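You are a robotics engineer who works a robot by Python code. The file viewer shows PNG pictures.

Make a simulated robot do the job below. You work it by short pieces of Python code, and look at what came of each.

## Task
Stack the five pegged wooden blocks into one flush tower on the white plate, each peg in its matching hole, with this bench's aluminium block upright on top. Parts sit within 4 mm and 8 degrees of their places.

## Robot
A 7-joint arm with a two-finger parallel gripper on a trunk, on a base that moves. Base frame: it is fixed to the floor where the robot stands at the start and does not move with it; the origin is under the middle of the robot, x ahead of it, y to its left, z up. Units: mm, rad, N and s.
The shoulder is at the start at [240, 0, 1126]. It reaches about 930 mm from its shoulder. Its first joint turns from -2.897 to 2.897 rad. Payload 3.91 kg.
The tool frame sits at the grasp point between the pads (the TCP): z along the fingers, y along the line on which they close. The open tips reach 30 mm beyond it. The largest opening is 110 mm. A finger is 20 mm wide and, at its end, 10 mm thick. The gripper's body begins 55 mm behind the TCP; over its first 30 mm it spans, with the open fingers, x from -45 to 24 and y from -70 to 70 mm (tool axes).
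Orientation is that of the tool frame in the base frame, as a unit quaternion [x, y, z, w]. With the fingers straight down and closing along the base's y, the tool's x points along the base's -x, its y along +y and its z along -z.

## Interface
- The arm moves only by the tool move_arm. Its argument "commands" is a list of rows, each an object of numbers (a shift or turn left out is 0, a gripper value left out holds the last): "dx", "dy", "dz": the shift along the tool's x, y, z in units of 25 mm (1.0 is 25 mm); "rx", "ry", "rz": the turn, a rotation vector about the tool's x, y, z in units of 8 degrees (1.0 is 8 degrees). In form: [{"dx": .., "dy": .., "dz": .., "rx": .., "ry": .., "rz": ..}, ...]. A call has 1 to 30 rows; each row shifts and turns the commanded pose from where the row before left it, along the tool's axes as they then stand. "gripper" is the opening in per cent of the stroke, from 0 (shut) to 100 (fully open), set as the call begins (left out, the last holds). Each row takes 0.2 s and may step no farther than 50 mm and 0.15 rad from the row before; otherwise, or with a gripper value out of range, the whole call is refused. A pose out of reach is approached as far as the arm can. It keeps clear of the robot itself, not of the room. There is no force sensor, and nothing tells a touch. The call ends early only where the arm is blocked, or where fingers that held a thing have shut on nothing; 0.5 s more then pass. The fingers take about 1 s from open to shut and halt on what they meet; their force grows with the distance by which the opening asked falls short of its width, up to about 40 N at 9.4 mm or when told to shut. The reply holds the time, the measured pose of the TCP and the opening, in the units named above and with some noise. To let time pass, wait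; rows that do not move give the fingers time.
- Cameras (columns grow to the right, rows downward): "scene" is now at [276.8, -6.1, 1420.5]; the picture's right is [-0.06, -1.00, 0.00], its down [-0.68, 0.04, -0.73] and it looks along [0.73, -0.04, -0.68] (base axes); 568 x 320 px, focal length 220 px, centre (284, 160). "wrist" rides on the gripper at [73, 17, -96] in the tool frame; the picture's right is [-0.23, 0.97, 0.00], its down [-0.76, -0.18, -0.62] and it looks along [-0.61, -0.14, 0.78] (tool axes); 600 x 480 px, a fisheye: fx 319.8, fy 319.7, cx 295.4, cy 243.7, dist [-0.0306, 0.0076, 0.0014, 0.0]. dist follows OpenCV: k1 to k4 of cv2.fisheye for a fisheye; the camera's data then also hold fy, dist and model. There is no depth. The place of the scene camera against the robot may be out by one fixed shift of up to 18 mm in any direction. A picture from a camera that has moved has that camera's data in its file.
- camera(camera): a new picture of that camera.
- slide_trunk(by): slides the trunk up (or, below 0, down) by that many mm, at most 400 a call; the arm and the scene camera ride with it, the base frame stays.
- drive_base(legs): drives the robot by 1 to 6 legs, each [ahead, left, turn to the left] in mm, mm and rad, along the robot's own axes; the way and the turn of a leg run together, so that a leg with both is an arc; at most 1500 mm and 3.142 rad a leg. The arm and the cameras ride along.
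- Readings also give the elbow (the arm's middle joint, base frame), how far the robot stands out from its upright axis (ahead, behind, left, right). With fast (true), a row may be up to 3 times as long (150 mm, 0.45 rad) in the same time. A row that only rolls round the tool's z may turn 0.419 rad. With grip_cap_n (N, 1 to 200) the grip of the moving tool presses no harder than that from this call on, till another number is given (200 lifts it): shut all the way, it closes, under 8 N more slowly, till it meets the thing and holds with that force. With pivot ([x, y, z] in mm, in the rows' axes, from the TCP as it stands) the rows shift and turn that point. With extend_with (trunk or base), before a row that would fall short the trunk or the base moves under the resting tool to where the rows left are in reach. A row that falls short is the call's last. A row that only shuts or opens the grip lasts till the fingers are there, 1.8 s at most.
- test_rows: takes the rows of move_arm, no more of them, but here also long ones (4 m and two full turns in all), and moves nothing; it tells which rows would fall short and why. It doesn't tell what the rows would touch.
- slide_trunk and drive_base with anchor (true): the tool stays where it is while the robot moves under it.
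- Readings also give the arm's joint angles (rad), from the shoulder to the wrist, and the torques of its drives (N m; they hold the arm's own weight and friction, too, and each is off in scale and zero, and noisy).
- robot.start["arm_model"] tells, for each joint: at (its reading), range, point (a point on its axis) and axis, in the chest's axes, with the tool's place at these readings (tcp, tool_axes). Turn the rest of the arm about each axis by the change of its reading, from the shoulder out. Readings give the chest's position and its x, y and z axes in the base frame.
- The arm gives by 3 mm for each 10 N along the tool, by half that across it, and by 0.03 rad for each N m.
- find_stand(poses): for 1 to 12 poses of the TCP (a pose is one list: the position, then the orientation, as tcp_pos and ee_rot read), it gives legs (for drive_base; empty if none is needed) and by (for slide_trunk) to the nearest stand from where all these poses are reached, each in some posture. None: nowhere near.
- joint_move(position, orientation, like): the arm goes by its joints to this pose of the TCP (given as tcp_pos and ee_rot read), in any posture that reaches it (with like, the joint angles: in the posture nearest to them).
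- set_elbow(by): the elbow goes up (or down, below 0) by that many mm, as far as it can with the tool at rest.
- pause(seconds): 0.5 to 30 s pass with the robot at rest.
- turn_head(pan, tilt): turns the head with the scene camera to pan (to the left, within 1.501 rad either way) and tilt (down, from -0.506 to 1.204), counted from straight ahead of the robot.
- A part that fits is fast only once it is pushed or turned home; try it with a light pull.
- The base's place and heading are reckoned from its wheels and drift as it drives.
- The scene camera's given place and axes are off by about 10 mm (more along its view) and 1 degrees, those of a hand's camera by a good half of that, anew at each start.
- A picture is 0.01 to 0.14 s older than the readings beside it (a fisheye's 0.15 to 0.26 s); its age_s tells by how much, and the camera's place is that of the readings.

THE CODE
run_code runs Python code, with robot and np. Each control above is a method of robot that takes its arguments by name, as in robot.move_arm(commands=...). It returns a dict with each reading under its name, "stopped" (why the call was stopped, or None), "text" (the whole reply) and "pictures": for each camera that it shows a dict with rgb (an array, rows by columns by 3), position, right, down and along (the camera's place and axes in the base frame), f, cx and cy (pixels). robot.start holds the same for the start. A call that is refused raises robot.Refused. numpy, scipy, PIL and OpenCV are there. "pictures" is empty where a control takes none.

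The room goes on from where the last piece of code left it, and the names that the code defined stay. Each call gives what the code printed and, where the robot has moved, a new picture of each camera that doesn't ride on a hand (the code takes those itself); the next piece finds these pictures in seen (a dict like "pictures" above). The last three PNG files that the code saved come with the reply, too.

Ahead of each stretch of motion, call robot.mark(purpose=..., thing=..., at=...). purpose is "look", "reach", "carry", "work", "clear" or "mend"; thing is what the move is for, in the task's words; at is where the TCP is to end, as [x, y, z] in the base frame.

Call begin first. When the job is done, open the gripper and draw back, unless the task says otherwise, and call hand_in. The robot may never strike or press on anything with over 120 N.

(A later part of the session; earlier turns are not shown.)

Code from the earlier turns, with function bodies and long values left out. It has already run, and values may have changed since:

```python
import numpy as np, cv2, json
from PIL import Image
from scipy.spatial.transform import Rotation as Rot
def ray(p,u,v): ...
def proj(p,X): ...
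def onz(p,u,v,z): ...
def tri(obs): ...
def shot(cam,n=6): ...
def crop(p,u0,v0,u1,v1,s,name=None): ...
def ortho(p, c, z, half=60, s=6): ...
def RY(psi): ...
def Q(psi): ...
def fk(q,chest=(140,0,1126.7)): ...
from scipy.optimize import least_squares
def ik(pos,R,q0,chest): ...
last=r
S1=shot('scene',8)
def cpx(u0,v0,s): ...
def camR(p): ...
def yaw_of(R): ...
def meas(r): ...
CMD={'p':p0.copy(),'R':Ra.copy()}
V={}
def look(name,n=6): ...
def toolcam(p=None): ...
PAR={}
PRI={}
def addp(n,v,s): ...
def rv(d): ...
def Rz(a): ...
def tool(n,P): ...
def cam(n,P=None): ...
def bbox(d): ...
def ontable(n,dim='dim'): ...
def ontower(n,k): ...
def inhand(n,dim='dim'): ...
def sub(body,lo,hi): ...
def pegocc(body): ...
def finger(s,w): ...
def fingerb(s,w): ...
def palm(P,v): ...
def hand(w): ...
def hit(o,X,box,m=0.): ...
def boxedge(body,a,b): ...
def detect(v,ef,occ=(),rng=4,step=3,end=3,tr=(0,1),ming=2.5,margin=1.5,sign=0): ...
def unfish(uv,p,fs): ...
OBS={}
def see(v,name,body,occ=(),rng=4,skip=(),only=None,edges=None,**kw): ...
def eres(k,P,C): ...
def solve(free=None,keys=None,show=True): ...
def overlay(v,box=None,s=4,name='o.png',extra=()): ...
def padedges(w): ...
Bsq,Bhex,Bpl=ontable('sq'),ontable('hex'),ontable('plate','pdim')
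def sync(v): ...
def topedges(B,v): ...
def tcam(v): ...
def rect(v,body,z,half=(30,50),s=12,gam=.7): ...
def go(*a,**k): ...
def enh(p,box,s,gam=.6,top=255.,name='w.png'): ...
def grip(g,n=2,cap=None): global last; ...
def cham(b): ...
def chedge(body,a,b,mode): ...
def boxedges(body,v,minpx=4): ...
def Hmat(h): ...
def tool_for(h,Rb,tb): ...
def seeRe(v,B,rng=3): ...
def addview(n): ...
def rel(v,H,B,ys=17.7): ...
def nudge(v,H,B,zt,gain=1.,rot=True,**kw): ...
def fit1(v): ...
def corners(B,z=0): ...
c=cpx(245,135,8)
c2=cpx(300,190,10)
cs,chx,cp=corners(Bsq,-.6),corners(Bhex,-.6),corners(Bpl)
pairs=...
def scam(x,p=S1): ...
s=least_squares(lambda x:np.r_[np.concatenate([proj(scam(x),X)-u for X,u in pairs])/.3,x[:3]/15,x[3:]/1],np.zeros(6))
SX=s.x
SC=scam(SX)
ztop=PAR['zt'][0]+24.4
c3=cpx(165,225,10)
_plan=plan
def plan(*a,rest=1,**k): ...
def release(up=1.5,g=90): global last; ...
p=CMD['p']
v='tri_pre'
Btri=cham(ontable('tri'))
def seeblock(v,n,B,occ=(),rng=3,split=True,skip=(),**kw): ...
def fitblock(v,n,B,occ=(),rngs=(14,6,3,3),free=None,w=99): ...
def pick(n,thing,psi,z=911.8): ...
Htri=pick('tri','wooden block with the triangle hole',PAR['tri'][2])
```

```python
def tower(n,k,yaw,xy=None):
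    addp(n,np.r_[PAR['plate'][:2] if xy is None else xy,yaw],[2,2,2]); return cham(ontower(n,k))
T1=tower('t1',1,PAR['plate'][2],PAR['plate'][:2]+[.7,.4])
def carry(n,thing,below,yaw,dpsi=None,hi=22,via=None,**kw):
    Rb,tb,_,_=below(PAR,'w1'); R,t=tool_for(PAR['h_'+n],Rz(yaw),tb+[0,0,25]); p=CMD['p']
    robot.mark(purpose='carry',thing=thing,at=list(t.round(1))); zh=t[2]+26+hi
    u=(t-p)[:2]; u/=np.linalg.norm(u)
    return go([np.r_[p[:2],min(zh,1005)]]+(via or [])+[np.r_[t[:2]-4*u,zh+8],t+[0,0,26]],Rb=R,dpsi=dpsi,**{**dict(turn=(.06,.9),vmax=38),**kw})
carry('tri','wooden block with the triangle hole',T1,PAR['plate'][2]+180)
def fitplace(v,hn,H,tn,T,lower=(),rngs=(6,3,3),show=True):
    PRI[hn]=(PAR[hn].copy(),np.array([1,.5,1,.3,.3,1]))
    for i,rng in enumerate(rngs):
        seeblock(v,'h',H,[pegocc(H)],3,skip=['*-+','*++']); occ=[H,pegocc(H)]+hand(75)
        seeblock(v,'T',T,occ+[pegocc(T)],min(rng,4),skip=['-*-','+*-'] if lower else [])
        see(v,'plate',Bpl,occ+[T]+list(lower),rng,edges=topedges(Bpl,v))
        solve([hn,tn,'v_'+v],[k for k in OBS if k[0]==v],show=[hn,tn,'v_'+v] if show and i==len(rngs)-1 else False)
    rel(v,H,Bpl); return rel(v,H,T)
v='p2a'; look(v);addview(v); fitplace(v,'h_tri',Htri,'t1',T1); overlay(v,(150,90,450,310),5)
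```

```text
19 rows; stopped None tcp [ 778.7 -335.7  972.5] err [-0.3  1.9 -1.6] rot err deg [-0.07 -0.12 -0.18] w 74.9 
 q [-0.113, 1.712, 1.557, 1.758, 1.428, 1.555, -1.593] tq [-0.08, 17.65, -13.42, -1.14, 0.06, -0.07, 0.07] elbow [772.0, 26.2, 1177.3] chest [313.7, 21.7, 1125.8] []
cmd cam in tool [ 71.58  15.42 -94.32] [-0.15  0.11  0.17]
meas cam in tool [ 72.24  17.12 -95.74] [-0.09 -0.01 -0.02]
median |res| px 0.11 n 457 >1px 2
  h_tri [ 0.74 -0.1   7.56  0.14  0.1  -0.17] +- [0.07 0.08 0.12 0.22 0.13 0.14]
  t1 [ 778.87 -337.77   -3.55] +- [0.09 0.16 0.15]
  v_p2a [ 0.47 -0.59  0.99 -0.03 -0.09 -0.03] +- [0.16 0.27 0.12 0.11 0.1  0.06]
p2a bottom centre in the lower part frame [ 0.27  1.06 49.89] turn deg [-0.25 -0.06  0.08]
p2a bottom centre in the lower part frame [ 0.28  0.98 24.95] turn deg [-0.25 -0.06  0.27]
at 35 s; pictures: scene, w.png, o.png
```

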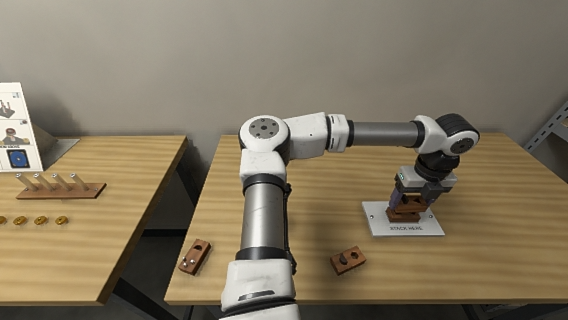

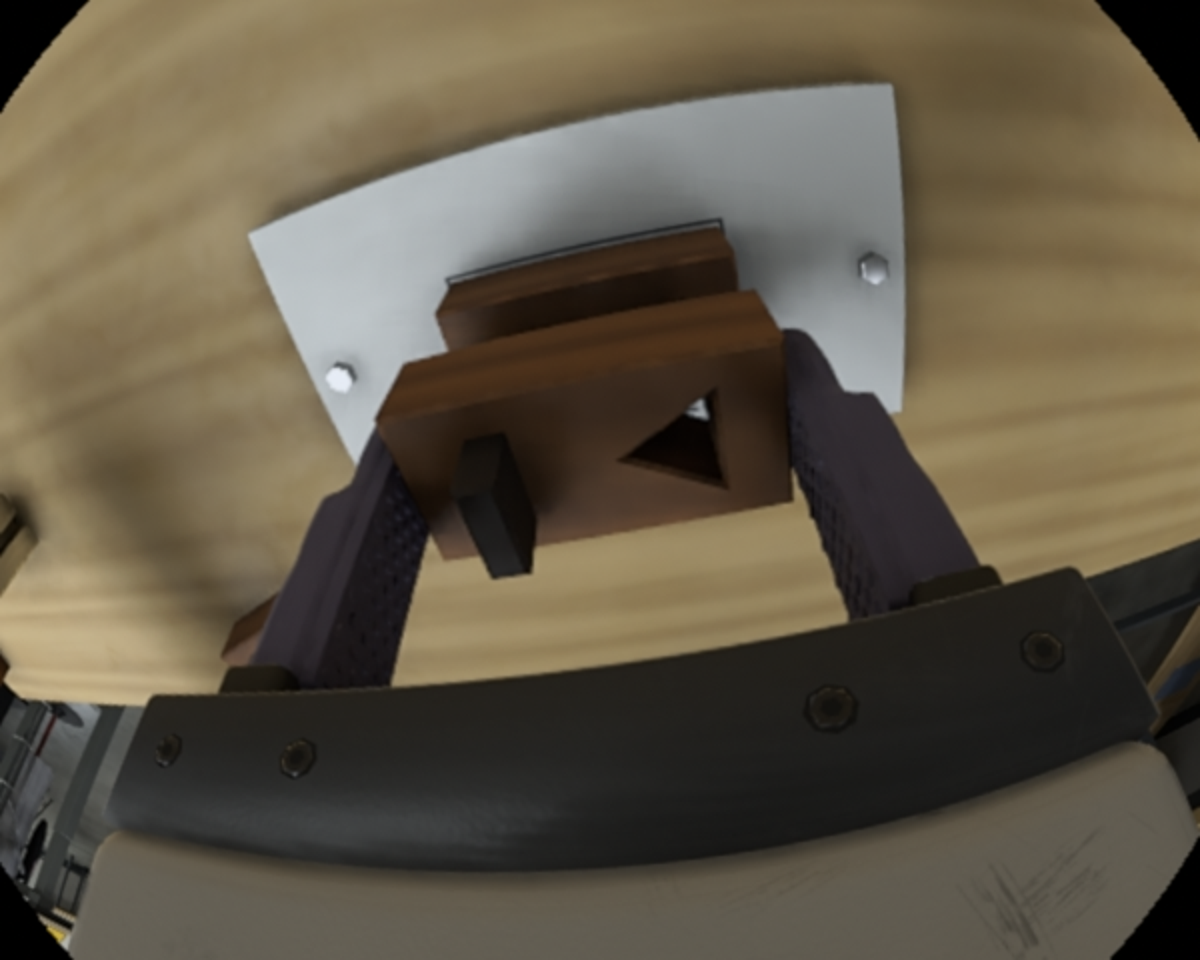

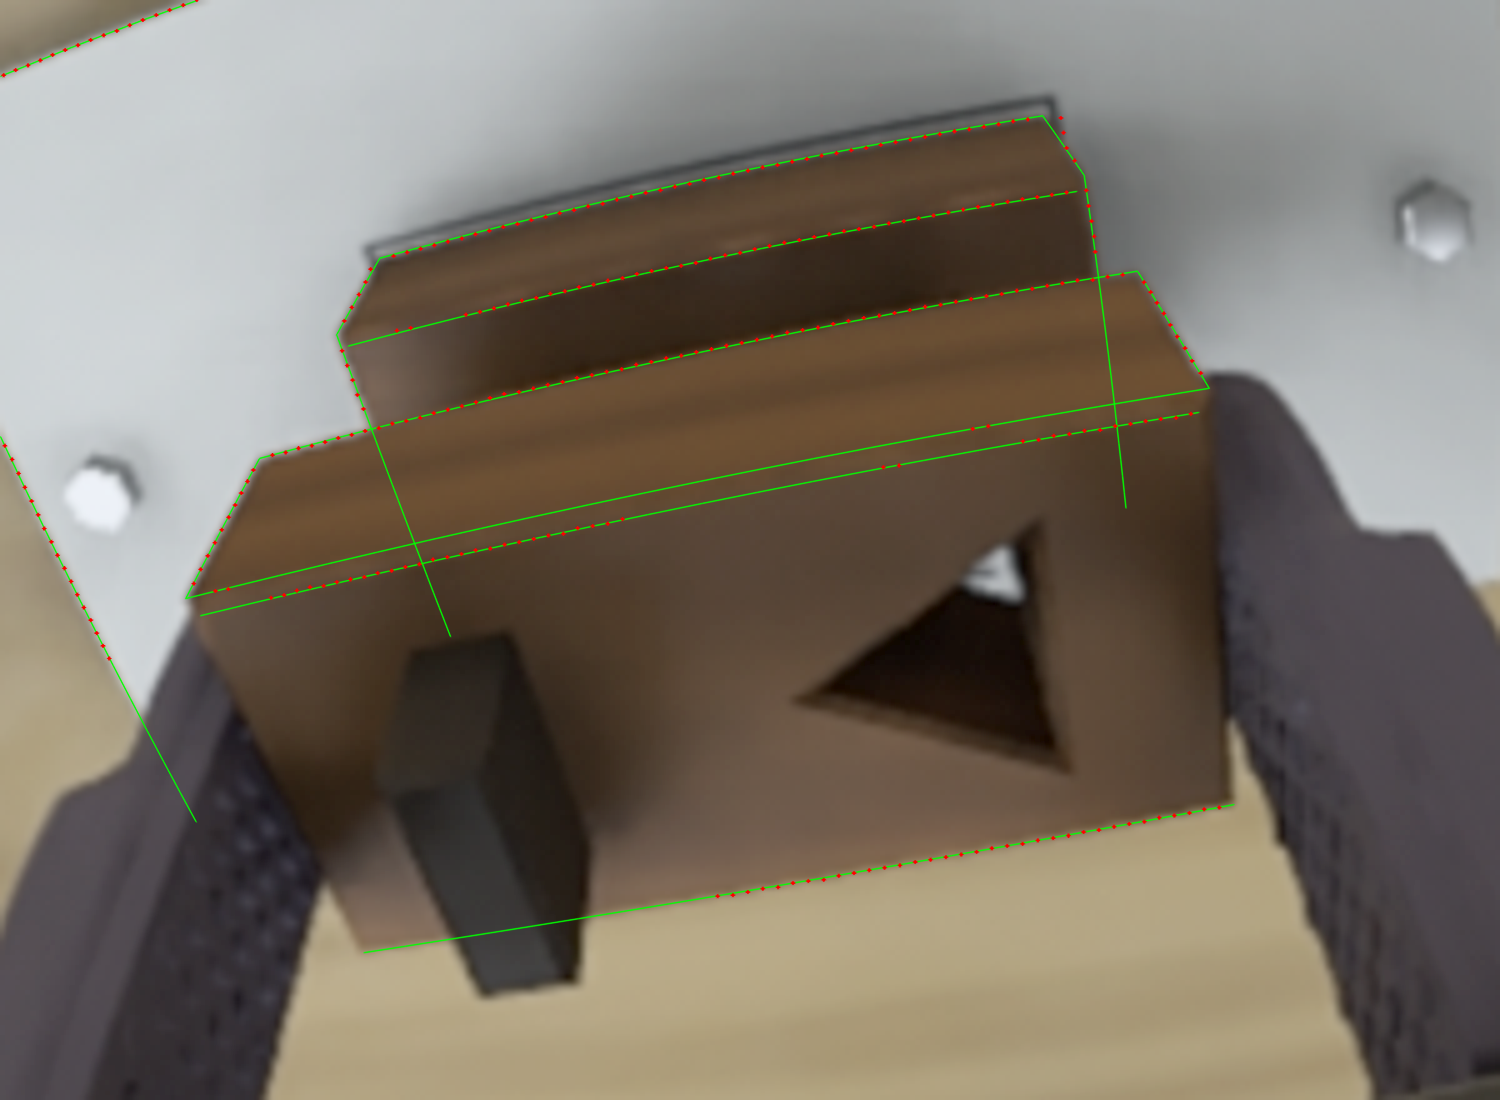

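```python
def nudge(v,H,B,zt,gain=1.,rot=True,zvia=None,off=(0,0),**kw):
    R,t,l,h=H(PAR,v); Rb,tb,_,_=B(PAR,v); o,M=rel(v,H,B); bot=t+R@[0,0,l[2]]; Rt,tt=tool(v,PAR)
    w=Rot.from_matrix(Rb@M.T@Rb.T).as_rotvec()*gain*rot; D=Rot.from_rotvec(w).as_matrix()
    d=Rb@np.array([(off[0]-o[0])*gain,(off[1]-o[1])*gain,zt-o[2]])+(D-np.eye(3))@(tt-bot); e=CMD['p']+d
    if zvia is not None and zt<zvia<o[2]-1: return go([e+[0,0,zvia-zt],e],Rb=D@CMD['R'],blend=2,turn=(0,(o[2]-zvia)/(o[2]-zt)),**kw)
    return go([e],Rb=D@CMD['R'],**kw)
def seat(tag,hn,H,tn,T,lower=()):
    nudge(tag+'a',H,T,10,gain=.9,zvia=18.5,vmax=6)
    v=tag+'b'; look(v);addview(v); o,M=fitplace(v,hn,H,tn,T,lower,show=False)
    if o[2]>12: print('does not follow'); overlay(v,(150,90,450,310),5); return False
    nudge(v,H,T,-1.0,gain=.5,rot=False,vmax=5)
    v=tag+'c'; look(v);addview(v); o,M=fitplace(v,hn,H,tn,T,lower); overlay(v,(150,90,450,310),5); return o[2]<.8
print(seat('p2','h_tri',Htri,'t1',T1))
```

```text
p2a bottom centre in the lower part frame [ 0.28  0.98 24.95] turn deg [-0.25 -0.06  0.27]
5 rows; stopped None tcp [ 778.6 -338.1  958.3] err [-0.1  0.4 -0.8] rot err deg [ 0.04 -0.17 -0.05] w 74.9 
 q [-0.103, 1.698, 1.581, 1.756, 1.447, 1.543, -1.599] tq [0.03, 17.54, -12.92, -0.66, 0.19, -0.09, -0.01] elbow [774.0, 20.7, 1169.6] chest [313.8, 21.7, 1125.8] []
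cmd cam in tool [ 72.14  16.51 -95.31] [ 0.09  0.15 -0.06]
meas cam in tool [ 72.58  16.79 -95.96] [ 0.04 -0.02 -0.11]
p2b bottom centre in the lower part frame [ 0.2  -0.06 35.9 ] turn deg [ 0.15 -0.05  0.1 ]
p2b bottom centre in the lower part frame [ 0.15 -0.05 10.96] turn deg [ 0.15 -0.05  0.34]
p2b bottom centre in the lower part frame [ 0.15 -0.05 10.96] turn deg [ 0.15 -0.05  0.34]
5 rows; stopped None tcp [ 779.1 -338.2  947.7] err [0.5 0.3 0.5] rot err deg [-0.07 -0.17 -0.05] w 75.0 
 q [-0.105, 1.684, 1.597, 1.759, 1.464, 1.527, -1.599] tq [0.16, 16.75, -10.91, -0.41, 0.01, -0.08, -0.02] elbow [773.0, 21.9, 1167.3] chest [313.5, 22.0, 1126.0] []
cmd cam in tool [ 71.29  16.37 -97.26] [-0.09  0.26 -0.1 ]
meas cam in tool [ 71.17  16.75 -96.52] [-0.03  0.09 -0.15]
median |res| px 0.114 n 494 >1px 56
  h_tri [ 0.69 -0.07  7.62  0.02 -0.09 -0.3 ] +- [0.07 0.08 0.12 0.23 0.13 0.15]
  t1 [ 779.74 -338.55   -3.26] +- [0.1  0.19 0.23]
  v_p2c [ 1.09  0.58  0.34  0.02  0.03 -0.08] +- [0.12 0.24 0.11 0.12 0.11 0.06]
p2c bottom centre in the lower part frame [ 0.27  0.3  25.05] turn deg [ 0.2   0.16 -0.08]
p2c bottom centre in the lower part frame [-0.62  0.95  0.11] turn deg [ 0.2   0.16 -0.17]
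True
at 38 s; pictures: scene, w.png, o.png
```

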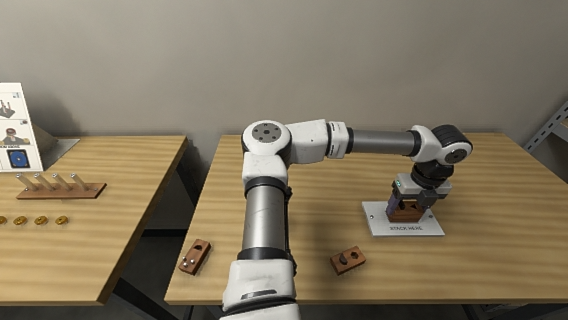

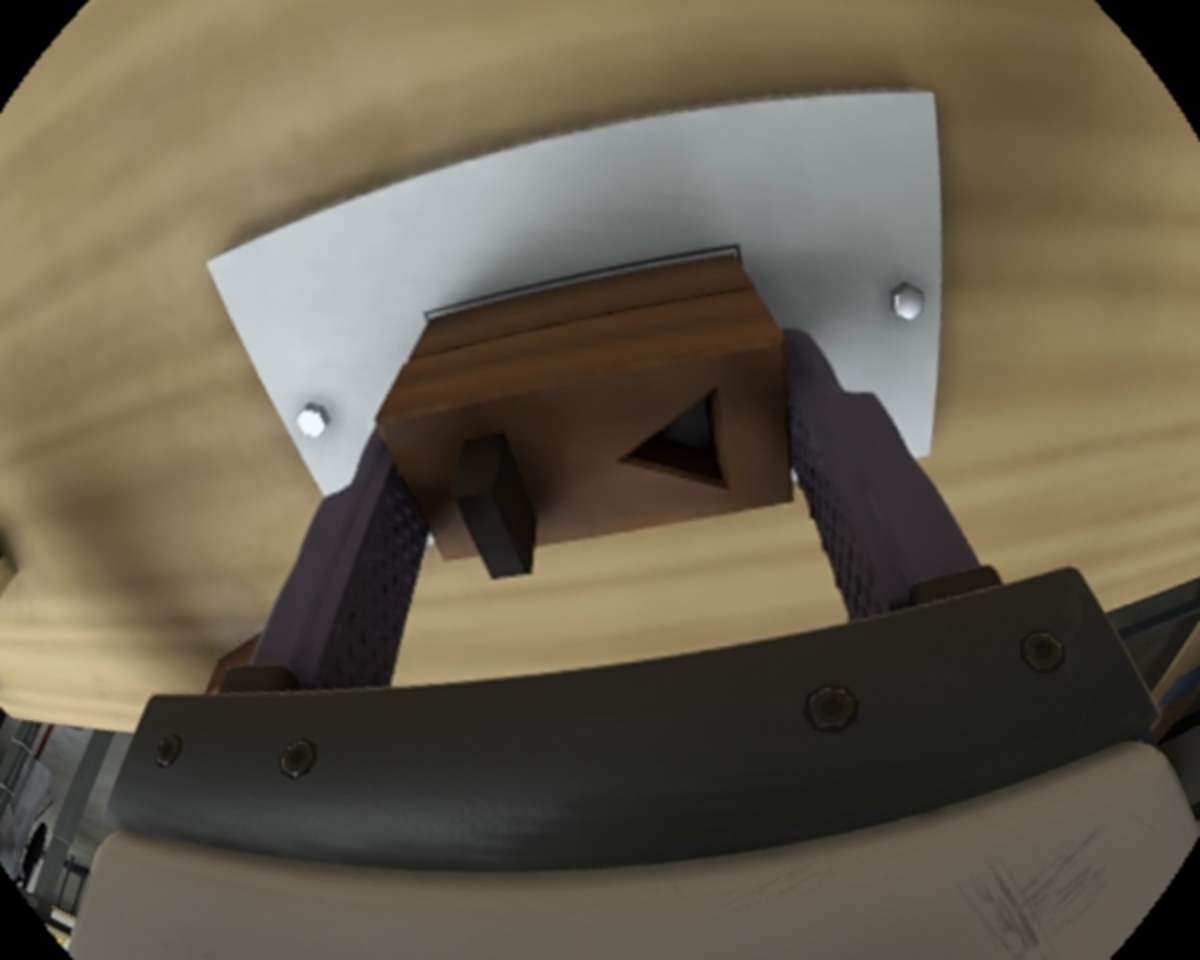

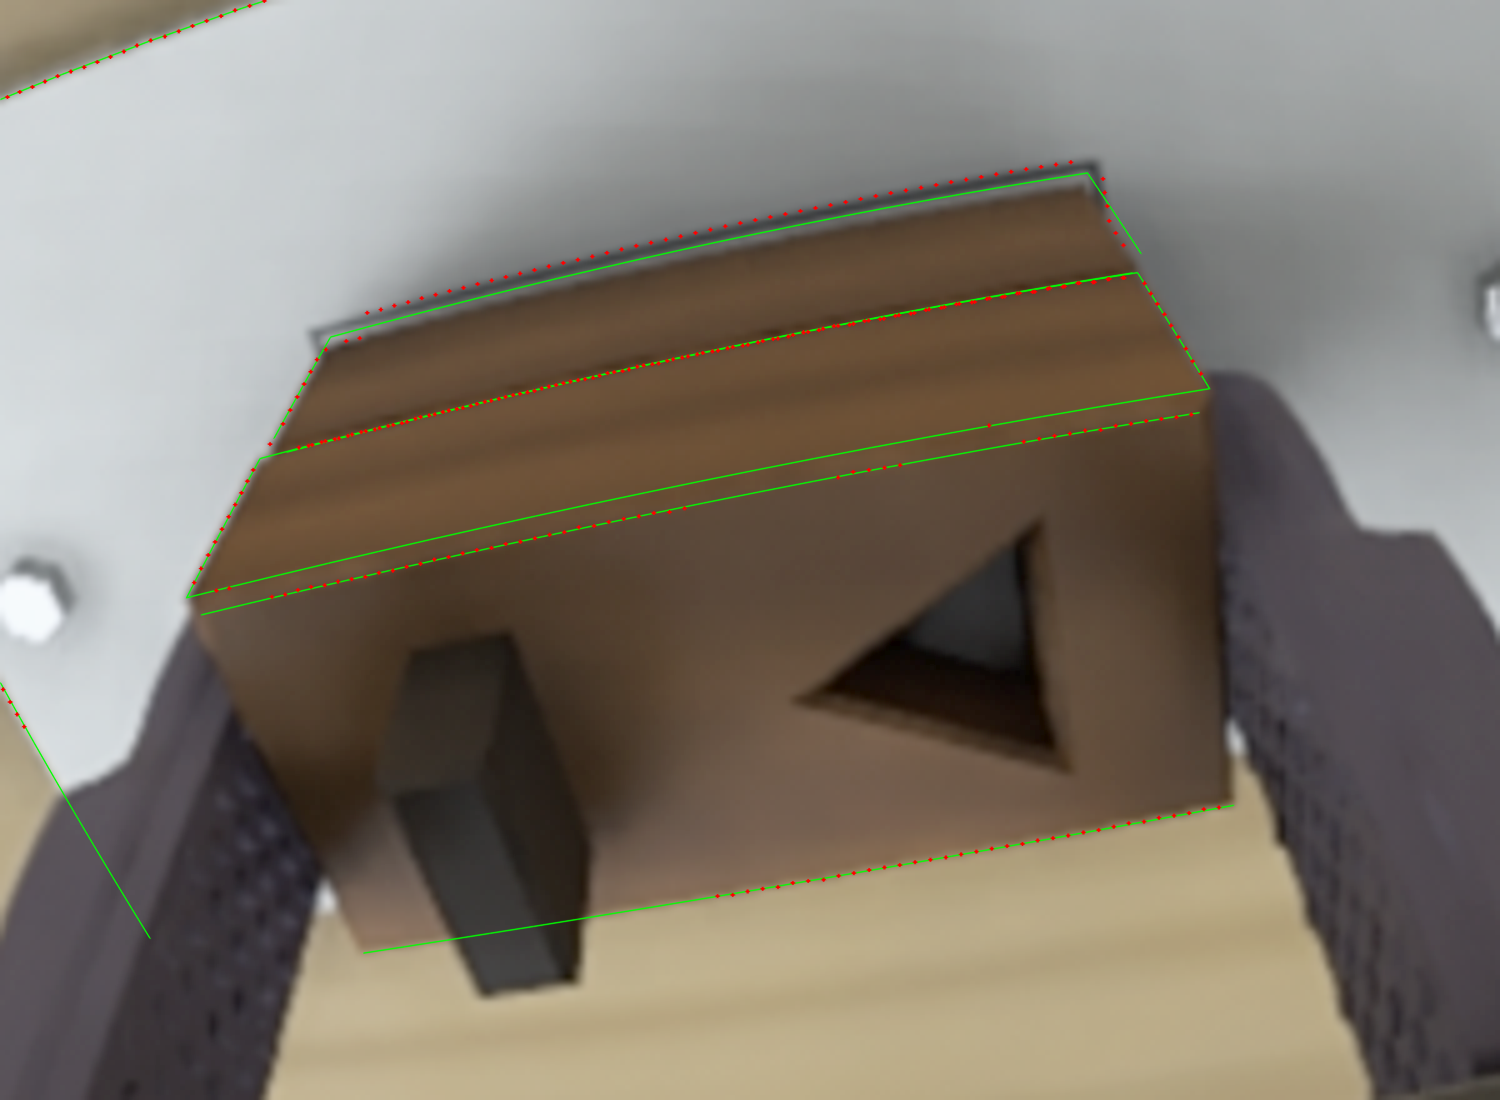

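```python
def placed(n,k,H,v):
    R,t,_,_=H(PAR,v); return tower(n,k,np.degrees(np.arctan2(R[1,0],R[0,0])),t[:2])
T2=placed('t2',2,Htri,'p2c'); PAR['t1']=np.array([778.9,-337.8,-3.55]); print(PAR['t2'])
c=cam('tri_pre'); print([onz(c,u/2,v/2,878.7).round(0) for u,v in[(42,70),(130,310),(262,520),(380,680)]])
print([onz(c,u/2,v/2,903).round(1) for u,v in[(478,97),(378,0),(590,8)]])
print([onz(SC,u,v,878.7).round(0) for u,v in[(250,134),(350,133),(450,132.5)]])
c=cam('p2a'); enh(V['p1a'],(0,230,200,400),6,gam=.8)
Sx=shot('scene',4); enh(Sx,(380,100,500,240),8,gam=.8,name='s.png')
```

```text
[ 779.23543941 -337.65483871  176.5714537 ]
[array([1209., -108.,  879.]), array([1219.,  -12.,  879.]), array([1220.,   87.,  879.]), array([1227.,  196.,  879.])]
[array([1074.9,  -20.9,  903. ]), array([1087.9,  -52.9,  903. ]), array([1045.2,  -33. ,  903. ])]
[array([1236.,  110.,  879.]), array([1203., -318.,  879.]), array([1167., -733.,  879.])]
at 38 s; pictures: w.png, s.png
```

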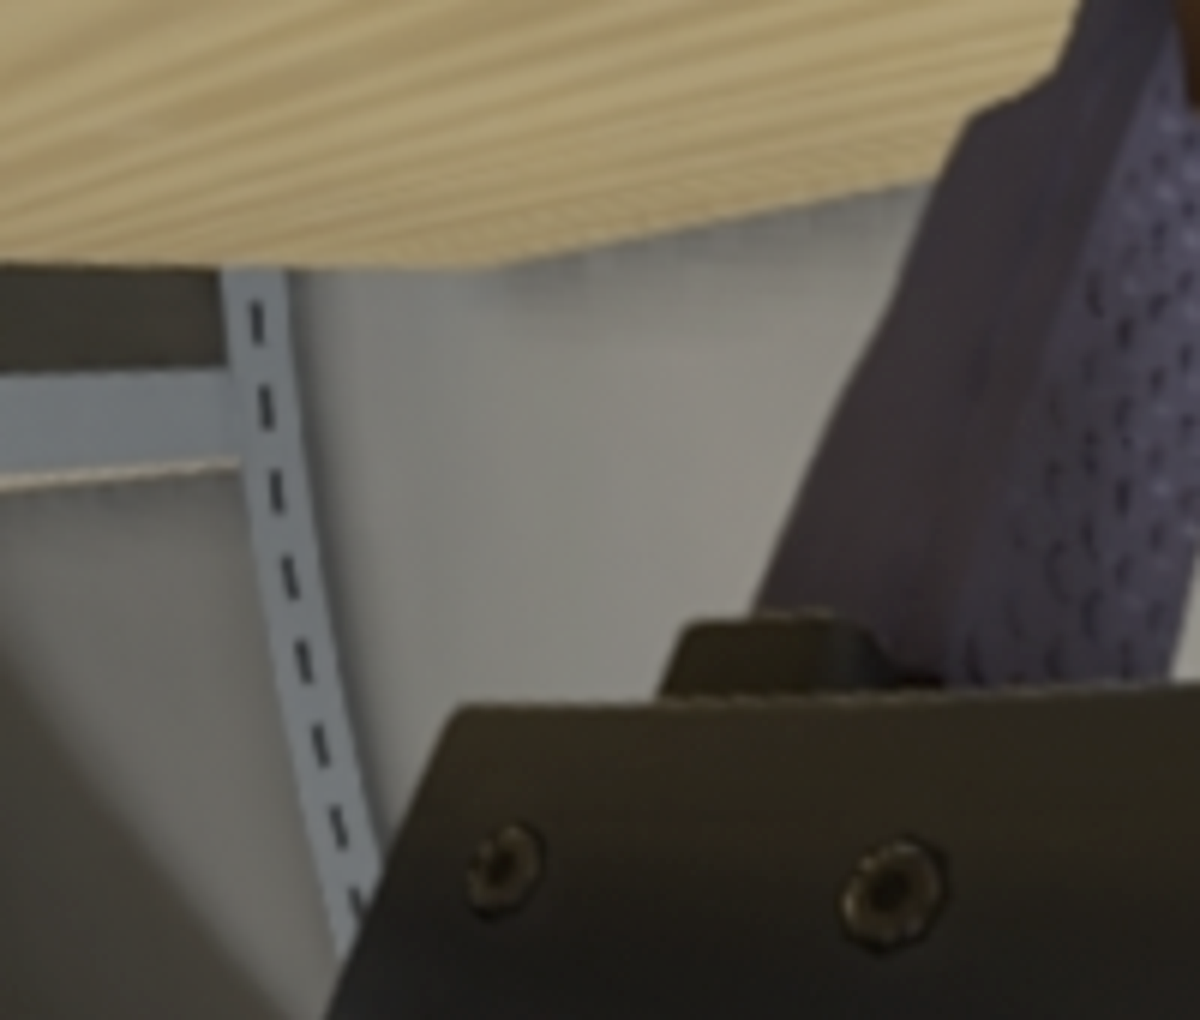

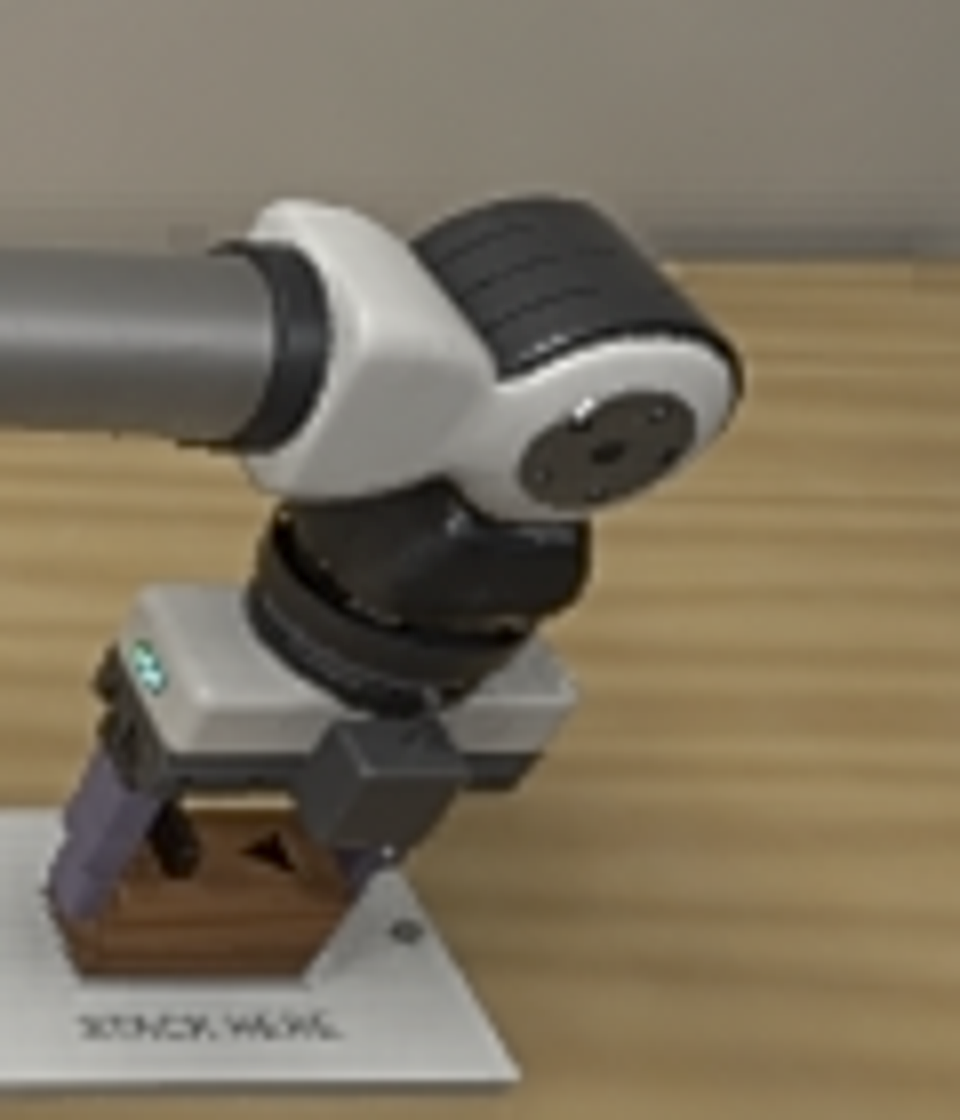

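```python
robot.mark(purpose='clear',thing='wooden block with the triangle hole',at=list((CMD['p']+[0,0,60]).round(1)))
release(1)
robot.mark(purpose='reach',thing='wooden block with the slot hole',at=[1071,-63,912])
p=CMD['p']
go([p+[0,0,95],[1064,-70,1015],[1071,-63,960]],psi=201,turn=(.15,.85),vmax=45)
v='slot_pre'; look(v);addview(v)
addp('slot',[1071,-63,21],20); Bslot=cham(ontable('slot'))
fitblock(v,'slot',Bslot); overlay(v,None,6)
```

```text
release None 99.2 [778.5, -338.2, 946.7] 38.8
15 rows; stopped None tcp [1069.2  -61.4  958.1] err [-1.8  1.6 -1.9] rot err deg [ 0.13 -0.09 -0.13] w 99.2 
 q [-0.389, 1.646, 1.593, 1.025, 1.497, 1.592, -1.0] tq [-0.03, 23.77, -11.01, -0.46, 0.14, -0.13, -0.04] elbow [758.7, 122.1, 1153.5] chest [314.1, 21.9, 1126.3] []
cmd cam in tool [ 71.38  15.51 -94.  ] [0.11 0.09 0.19]
meas cam in tool [ 72.75  17.33 -95.76] [ 0.02 -0.05  0.06]
median |res| px 0.09 n 176 >1px 8
  slot [1073.68  -63.56   21.94] +- [1.01 1.01 0.17]
  v_slot_pre [-0.01  0.    1.55  0.02  0.05 -0.  ] +- [1.   1.   0.17 0.12 0.11 0.12]
at 42 s; pictures: scene, w.png, o.png
```

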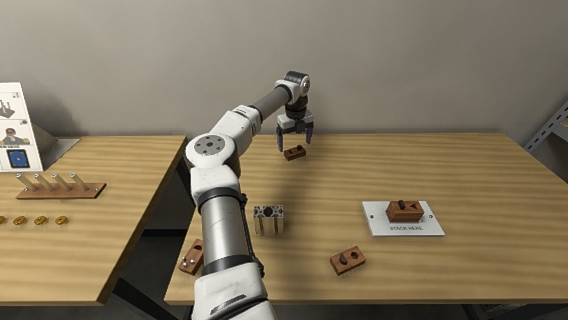

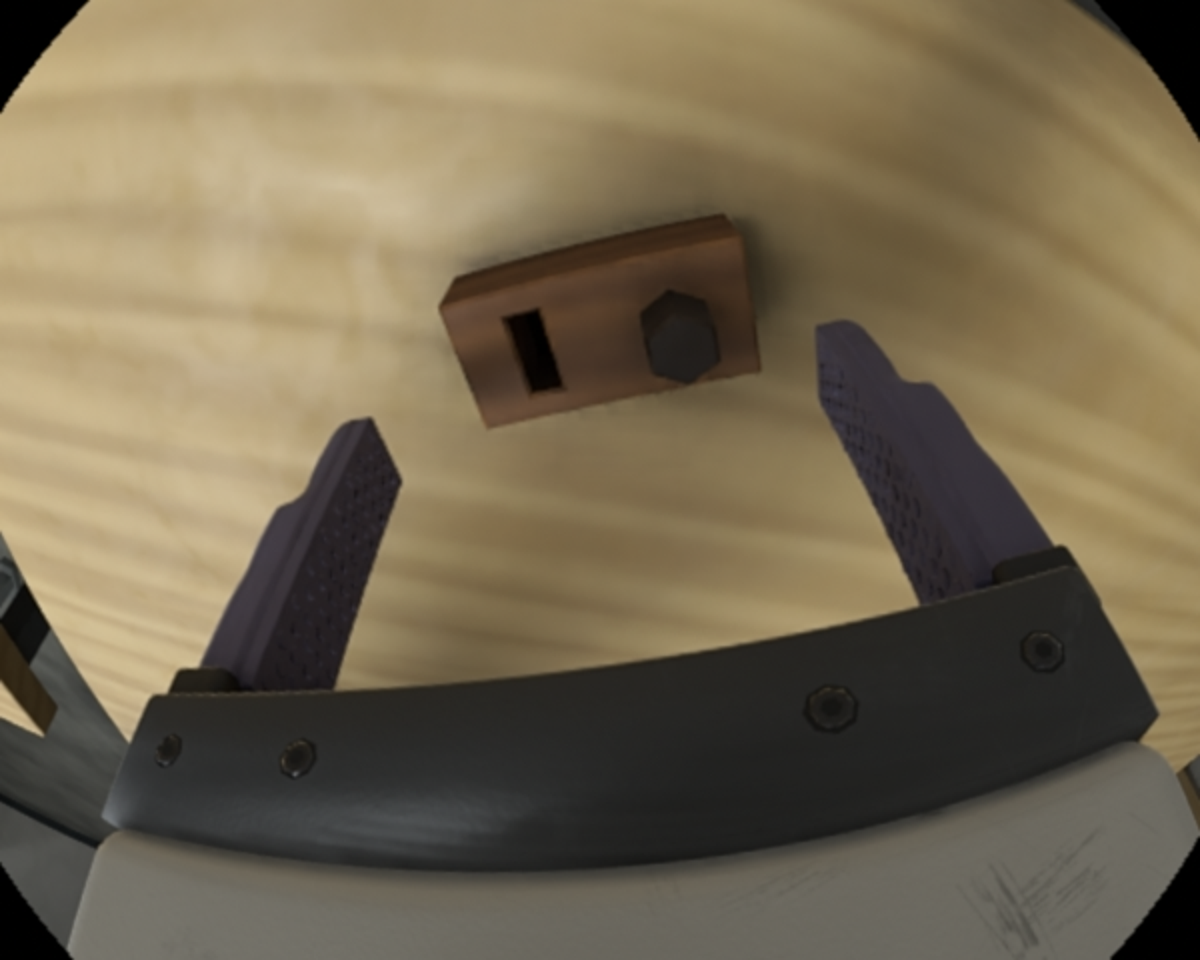

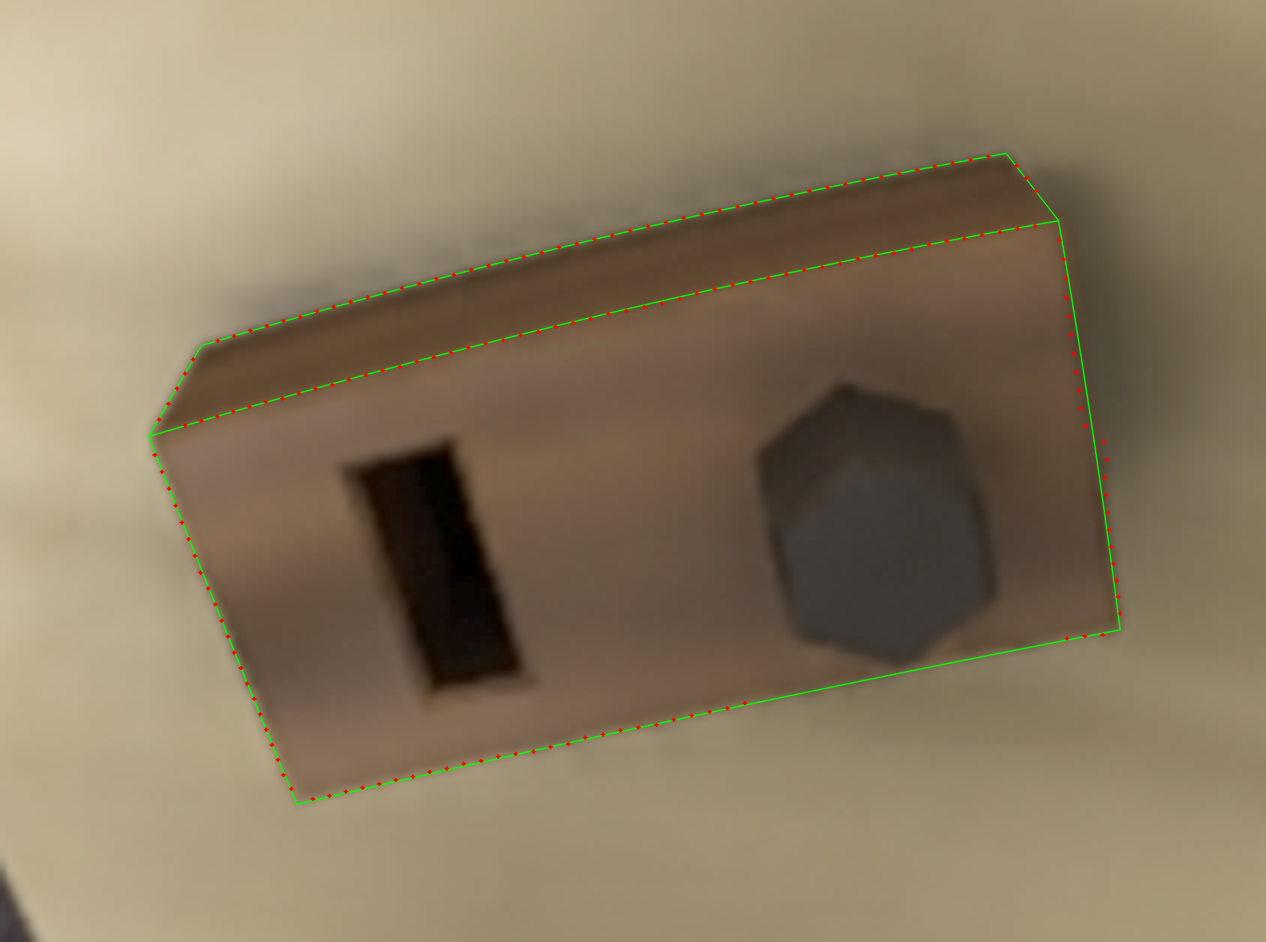

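```python
Hslot=pick('slot','wooden block with the slot hole',PAR['slot'][2]+180,912.2)
assert 73<last['width']<76 and 5.5<PAR['h_slot'][2]<10.5
Image.fromarray(rect('slot_grip',Hslot,0,(25,50),gam=.6)).save('r.png')
carry('slot','wooden block with the slot hole',T2,PAR['plate'][2])
v='p3a'; look(v);addview(v); fitplace(v,'h_slot',Hslot,'t2',T2,[T1]); overlay(v,(150,90,450,310),5)
```

```text
4 rows; stopped None tcp [1072.   -61.8  911.5] err [-1.7  1.8 -0.7] rot err deg [ 0.13 -0.09 -0.15] w 99.2 
 q [-0.38, 1.587, 1.63, 1.012, 1.529, 1.531, -1.014] tq [-0.24, 23.79, -10.63, -0.17, 0.08, -0.06, 0.02] elbow [764.3, 123.0, 1129.9] chest [314.1, 22.0, 1126.3] []
grip None 75.1 [1072.0, -61.8, 911.7] [0.04, 23.68, -10.82, -0.49, 0.06, -0.05, 0.0] 44.4
cmd cam in tool [ 72.15  15.52 -94.3 ] [0.02 0.02 0.06]
meas cam in tool [ 73.28  17.62 -94.65] [ 0.04 -0.09 -0.09]
median |res| px 0.124 n 234 >1px 18
  h_slot [   0.85   -0.11    8.03   -0.03    0.04 -180.13] +- [0.06 0.07 0.11 0.22 0.13 0.13]
16 rows; stopped None tcp [ 777.7 -337.5  999.5] err [-0.7  0.2  0.1] rot err deg [ 0.03  0.07 -0.11] w 75.1 
 q [-0.105, 1.742, 1.522, 1.742, 1.391, 1.592, -1.588] tq [-0.24, 18.09, -13.37, -0.98, 0.12, -0.1, -0.03] elbow [771.3, 25.3, 1187.0] chest [314.7, 21.6, 1127.3] []
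cmd cam in tool [ 71.62  18.75 -94.59] [ 0.18 -0.05  0.15]
meas cam in tool [ 72.22  18.74 -94.64] [0.15 0.03 0.05]
median |res| px 0.109 n 413 >1px 0
  h_slot [   0.85   -0.2     8.13    0.04    0.11 -180.  ] +- [0.07 0.08 0.13 0.23 0.12 0.14]
  t2 [ 779.13 -337.42  176.65] +- [0.13 0.19 0.15]
  v_p3a [0.49 0.26 2.46 0.02 0.   0.01] +- [0.22 0.3  0.13 0.11 0.11 0.07]
p3a bottom centre in the lower part frame [-0.51 -0.78 76.7 ] turn deg [ 0.13 -0.02 -0.01]
p3a bottom centre in the lower part frame [ 0.73  1.22 26.82] turn deg [-0.13  0.02 -0.02]
at 48 s; pictures: scene, r.png, w.png, o.png
```

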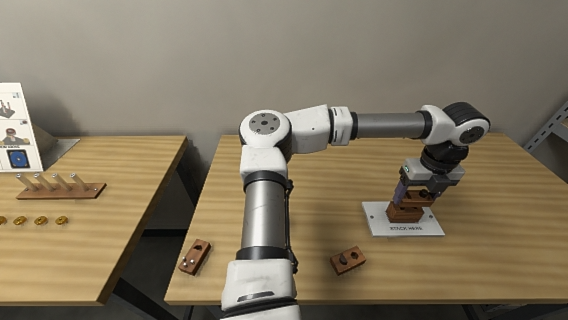

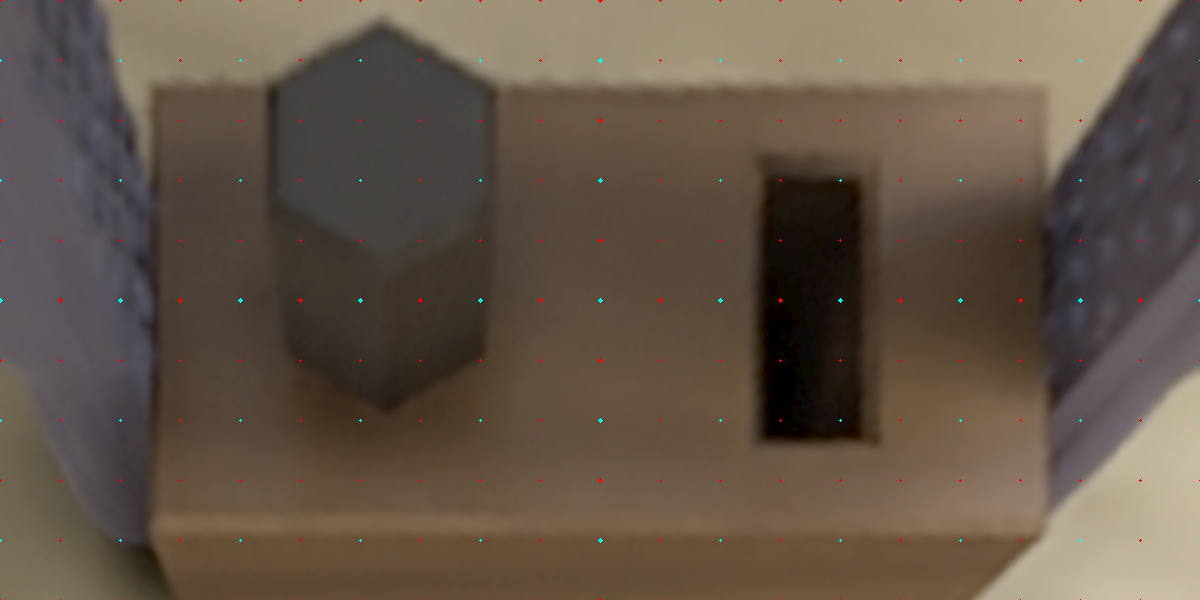

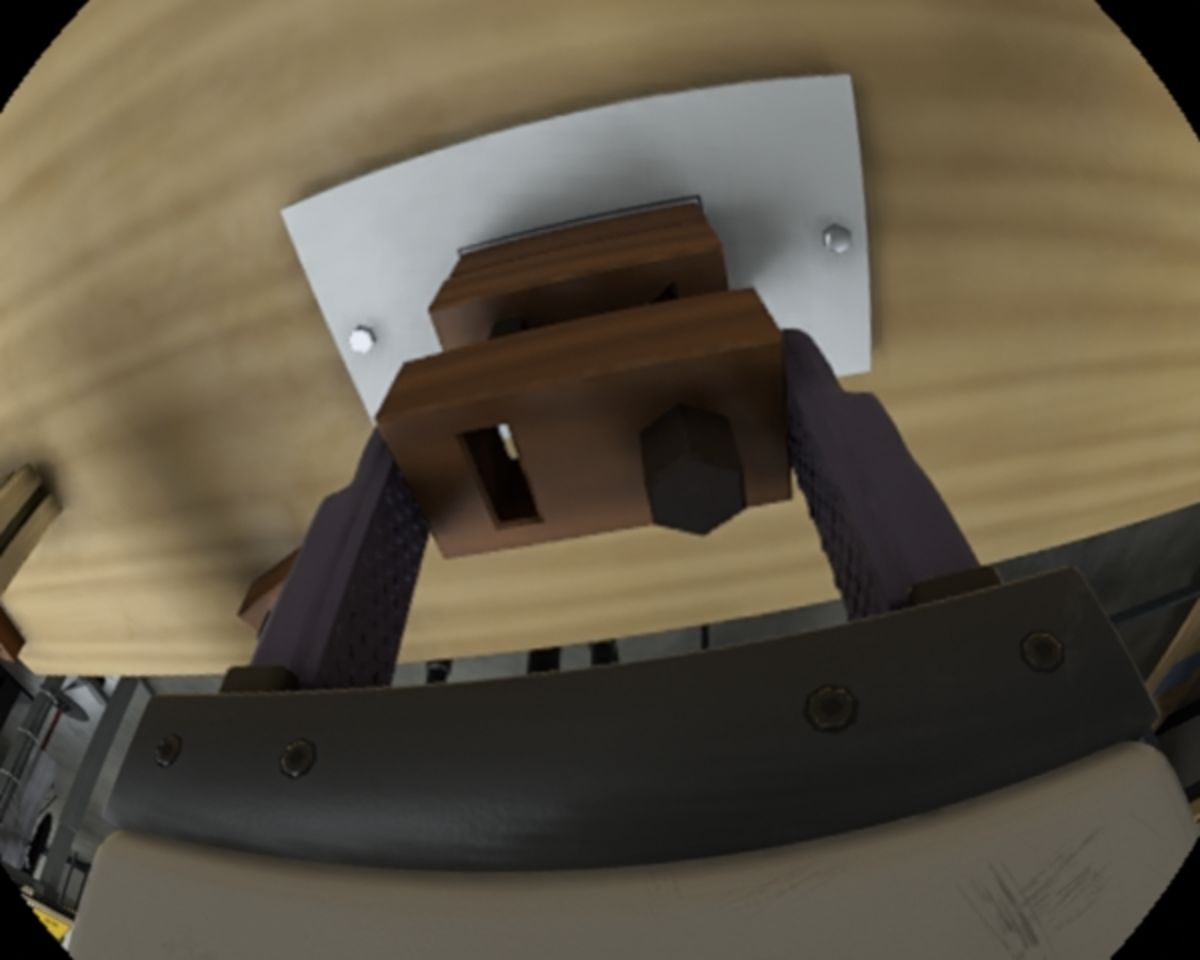

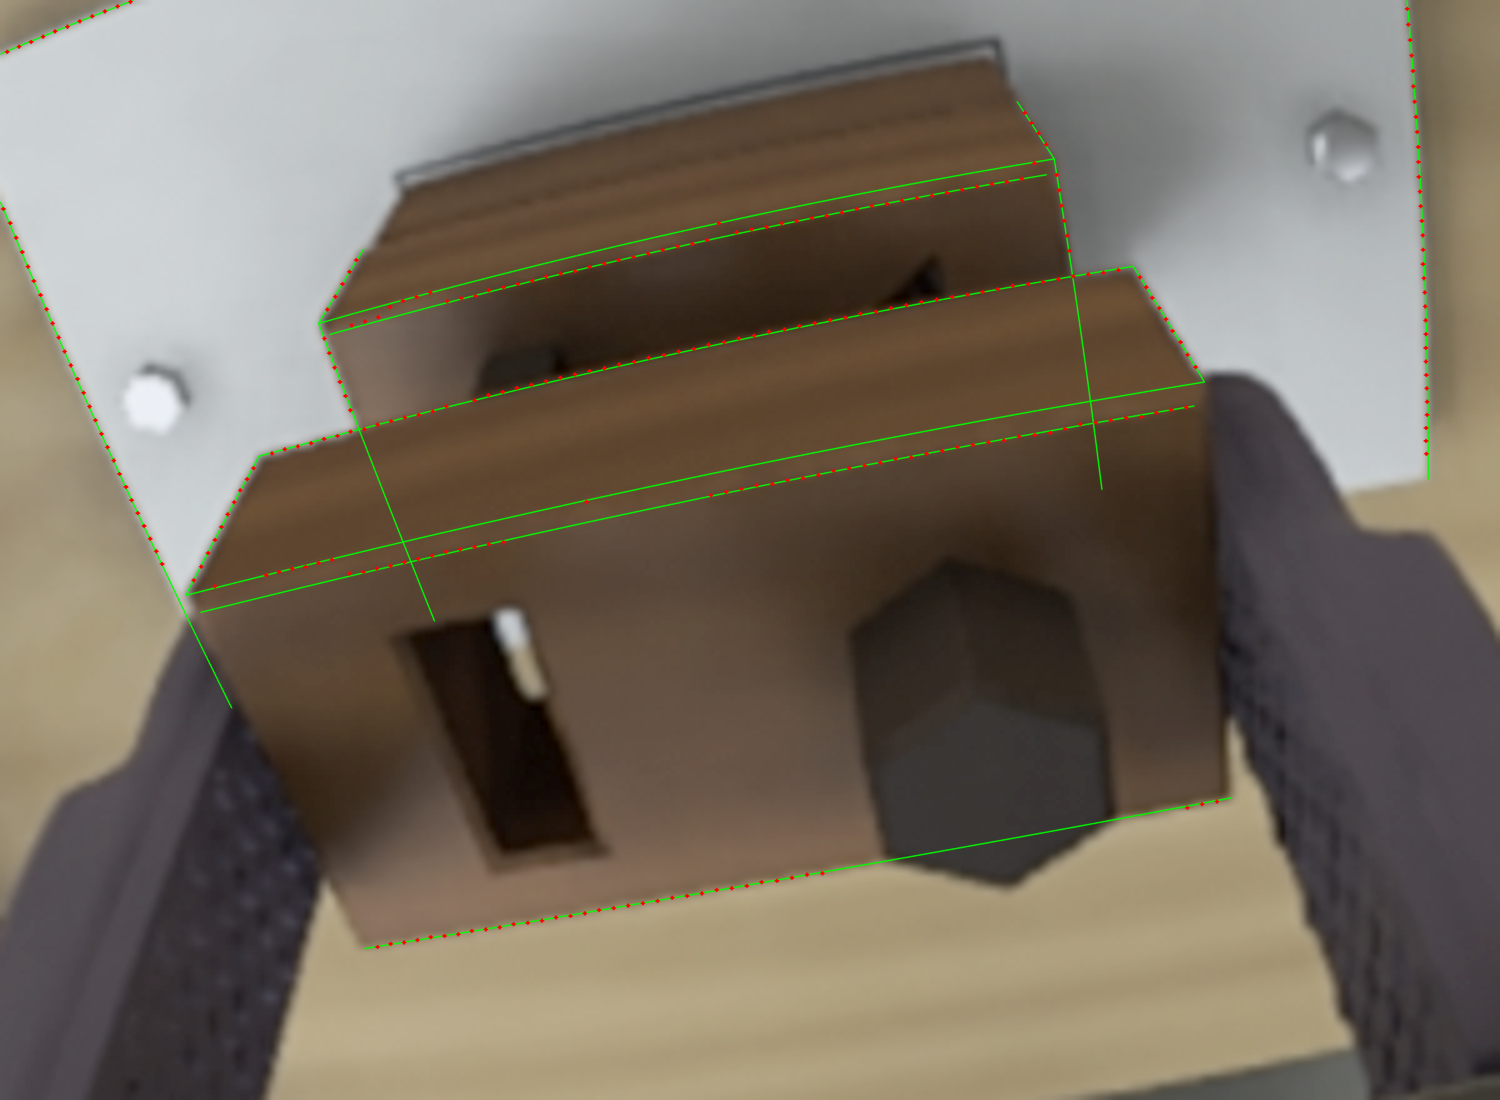

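```python
def fitheld(v,hn,H,T,lower=()):
    PRI[hn]=(PAR[hn].copy(),np.array([1,.5,1,.5,.5,1]))
    for rng in(6,3):
        seeblock(v,'h',H,[pegocc(H)],3,skip=['*-+','*++']); see(v,'plate',Bpl,[H,pegocc(H),T]+hand(75)+list(lower),rng,edges=topedges(Bpl,v))
        solve([hn,'v_'+v],[k for k in OBS if k[0]==v],show=[hn] if rng==3 else False)
    rel(v,H,Bpl); return rel(v,H,T)
def seat(tag,hn,H,tn,T,lower=()):
    nudge(tag+'a',H,T,10,gain=.85,zvia=18.5,vmax=6)
    v=tag+'b'; look(v);addview(v); o,M=fitheld(v,hn,H,T,lower)
    if o[2]>12: print('does not follow'); overlay(v,(150,90,450,310),5); return False
    nudge(v,H,T,-1.0,gain=.5,rot=False,vmax=5)
    v=tag+'c'; look(v);addview(v); o,M=fitheld(v,hn,H,T,lower); overlay(v,(150,90,450,310),5); return o[2]<.8
print(seat('p3','h_slot',Hslot,'t2',T2,[T1]))
```

```text
p3a bottom centre in the lower part frame [ 0.73  1.22 26.82] turn deg [-0.13  0.02 -0.02]
5 rows; stopped None tcp [ 779.7 -336.3  982.5] err [ 0.6  0.3 -0.1] rot err deg [ 0.14  0.17 -0.12] w 75.1 
 q [-0.112, 1.723, 1.545, 1.751, 1.414, 1.569, -1.587] tq [-0.68, 17.27, -12.25, -0.66, 0.04, 0.17, -0.03] elbow [768.6, 26.1, 1182.7] chest [314.7, 21.6, 1127.3] []
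cmd cam in tool [ 73.34  18.01 -95.5 ] [ 0.03 -0.04  0.1 ]
meas cam in tool [ 72.48  18.02 -95.89] [-0.1   0.14 -0.02]
median |res| px 0.094 n 355 >1px 0
  h_slot [   0.91   -0.2     8.02    0.22    0.19 -179.92] +- [0.07 0.09 0.14 0.29 0.13 0.17]
p3b bottom centre in the lower part frame [ 0.87  1.27 59.81] turn deg [-0.29 -0.07  0.09]
p3b bottom centre in the lower part frame [-0.65 -0.83  9.93] turn deg [0.29 0.07 0.08]
p3b bottom centre in the lower part frame [-0.65 -0.83  9.93] turn deg [0.29 0.07 0.08]
5 rows; stopped None tcp [ 779.2 -338.6  972.9] err [ 0.5 -1.6  1.2] rot err deg [ 0.14 -0.06 -0.12] w 75.1 
 q [-0.11, 1.703, 1.548, 1.756, 1.436, 1.571, -1.592] tq [0.21, 16.58, -10.74, -0.87, 0.0, 0.04, -0.02] elbow [771.9, 25.7, 1172.4] chest [312.6, 22.2, 1125.0] []
cmd cam in tool [ 72.15  17.38 -97.43] [0.31 0.06 0.19]
meas cam in tool [ 71.72  15.47 -96.2 ] [0.17 0.01 0.07]
median |res| px 0.109 n 360 >1px 48
  h_slot [   0.96   -0.23    7.95    0.29    0.14 -179.81] +- [0.09 0.09 0.16 0.32 0.16 0.21]
p3c bottom centre in the lower part frame [ 0.37  0.84 50.02] turn deg [-0.13 -0.15  0.15]
p3c bottom centre in the lower part frame [-0.15 -0.4   0.14] turn deg [0.13 0.15 0.15]
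True
at 50 s; pictures: scene, w.png, o.png
```

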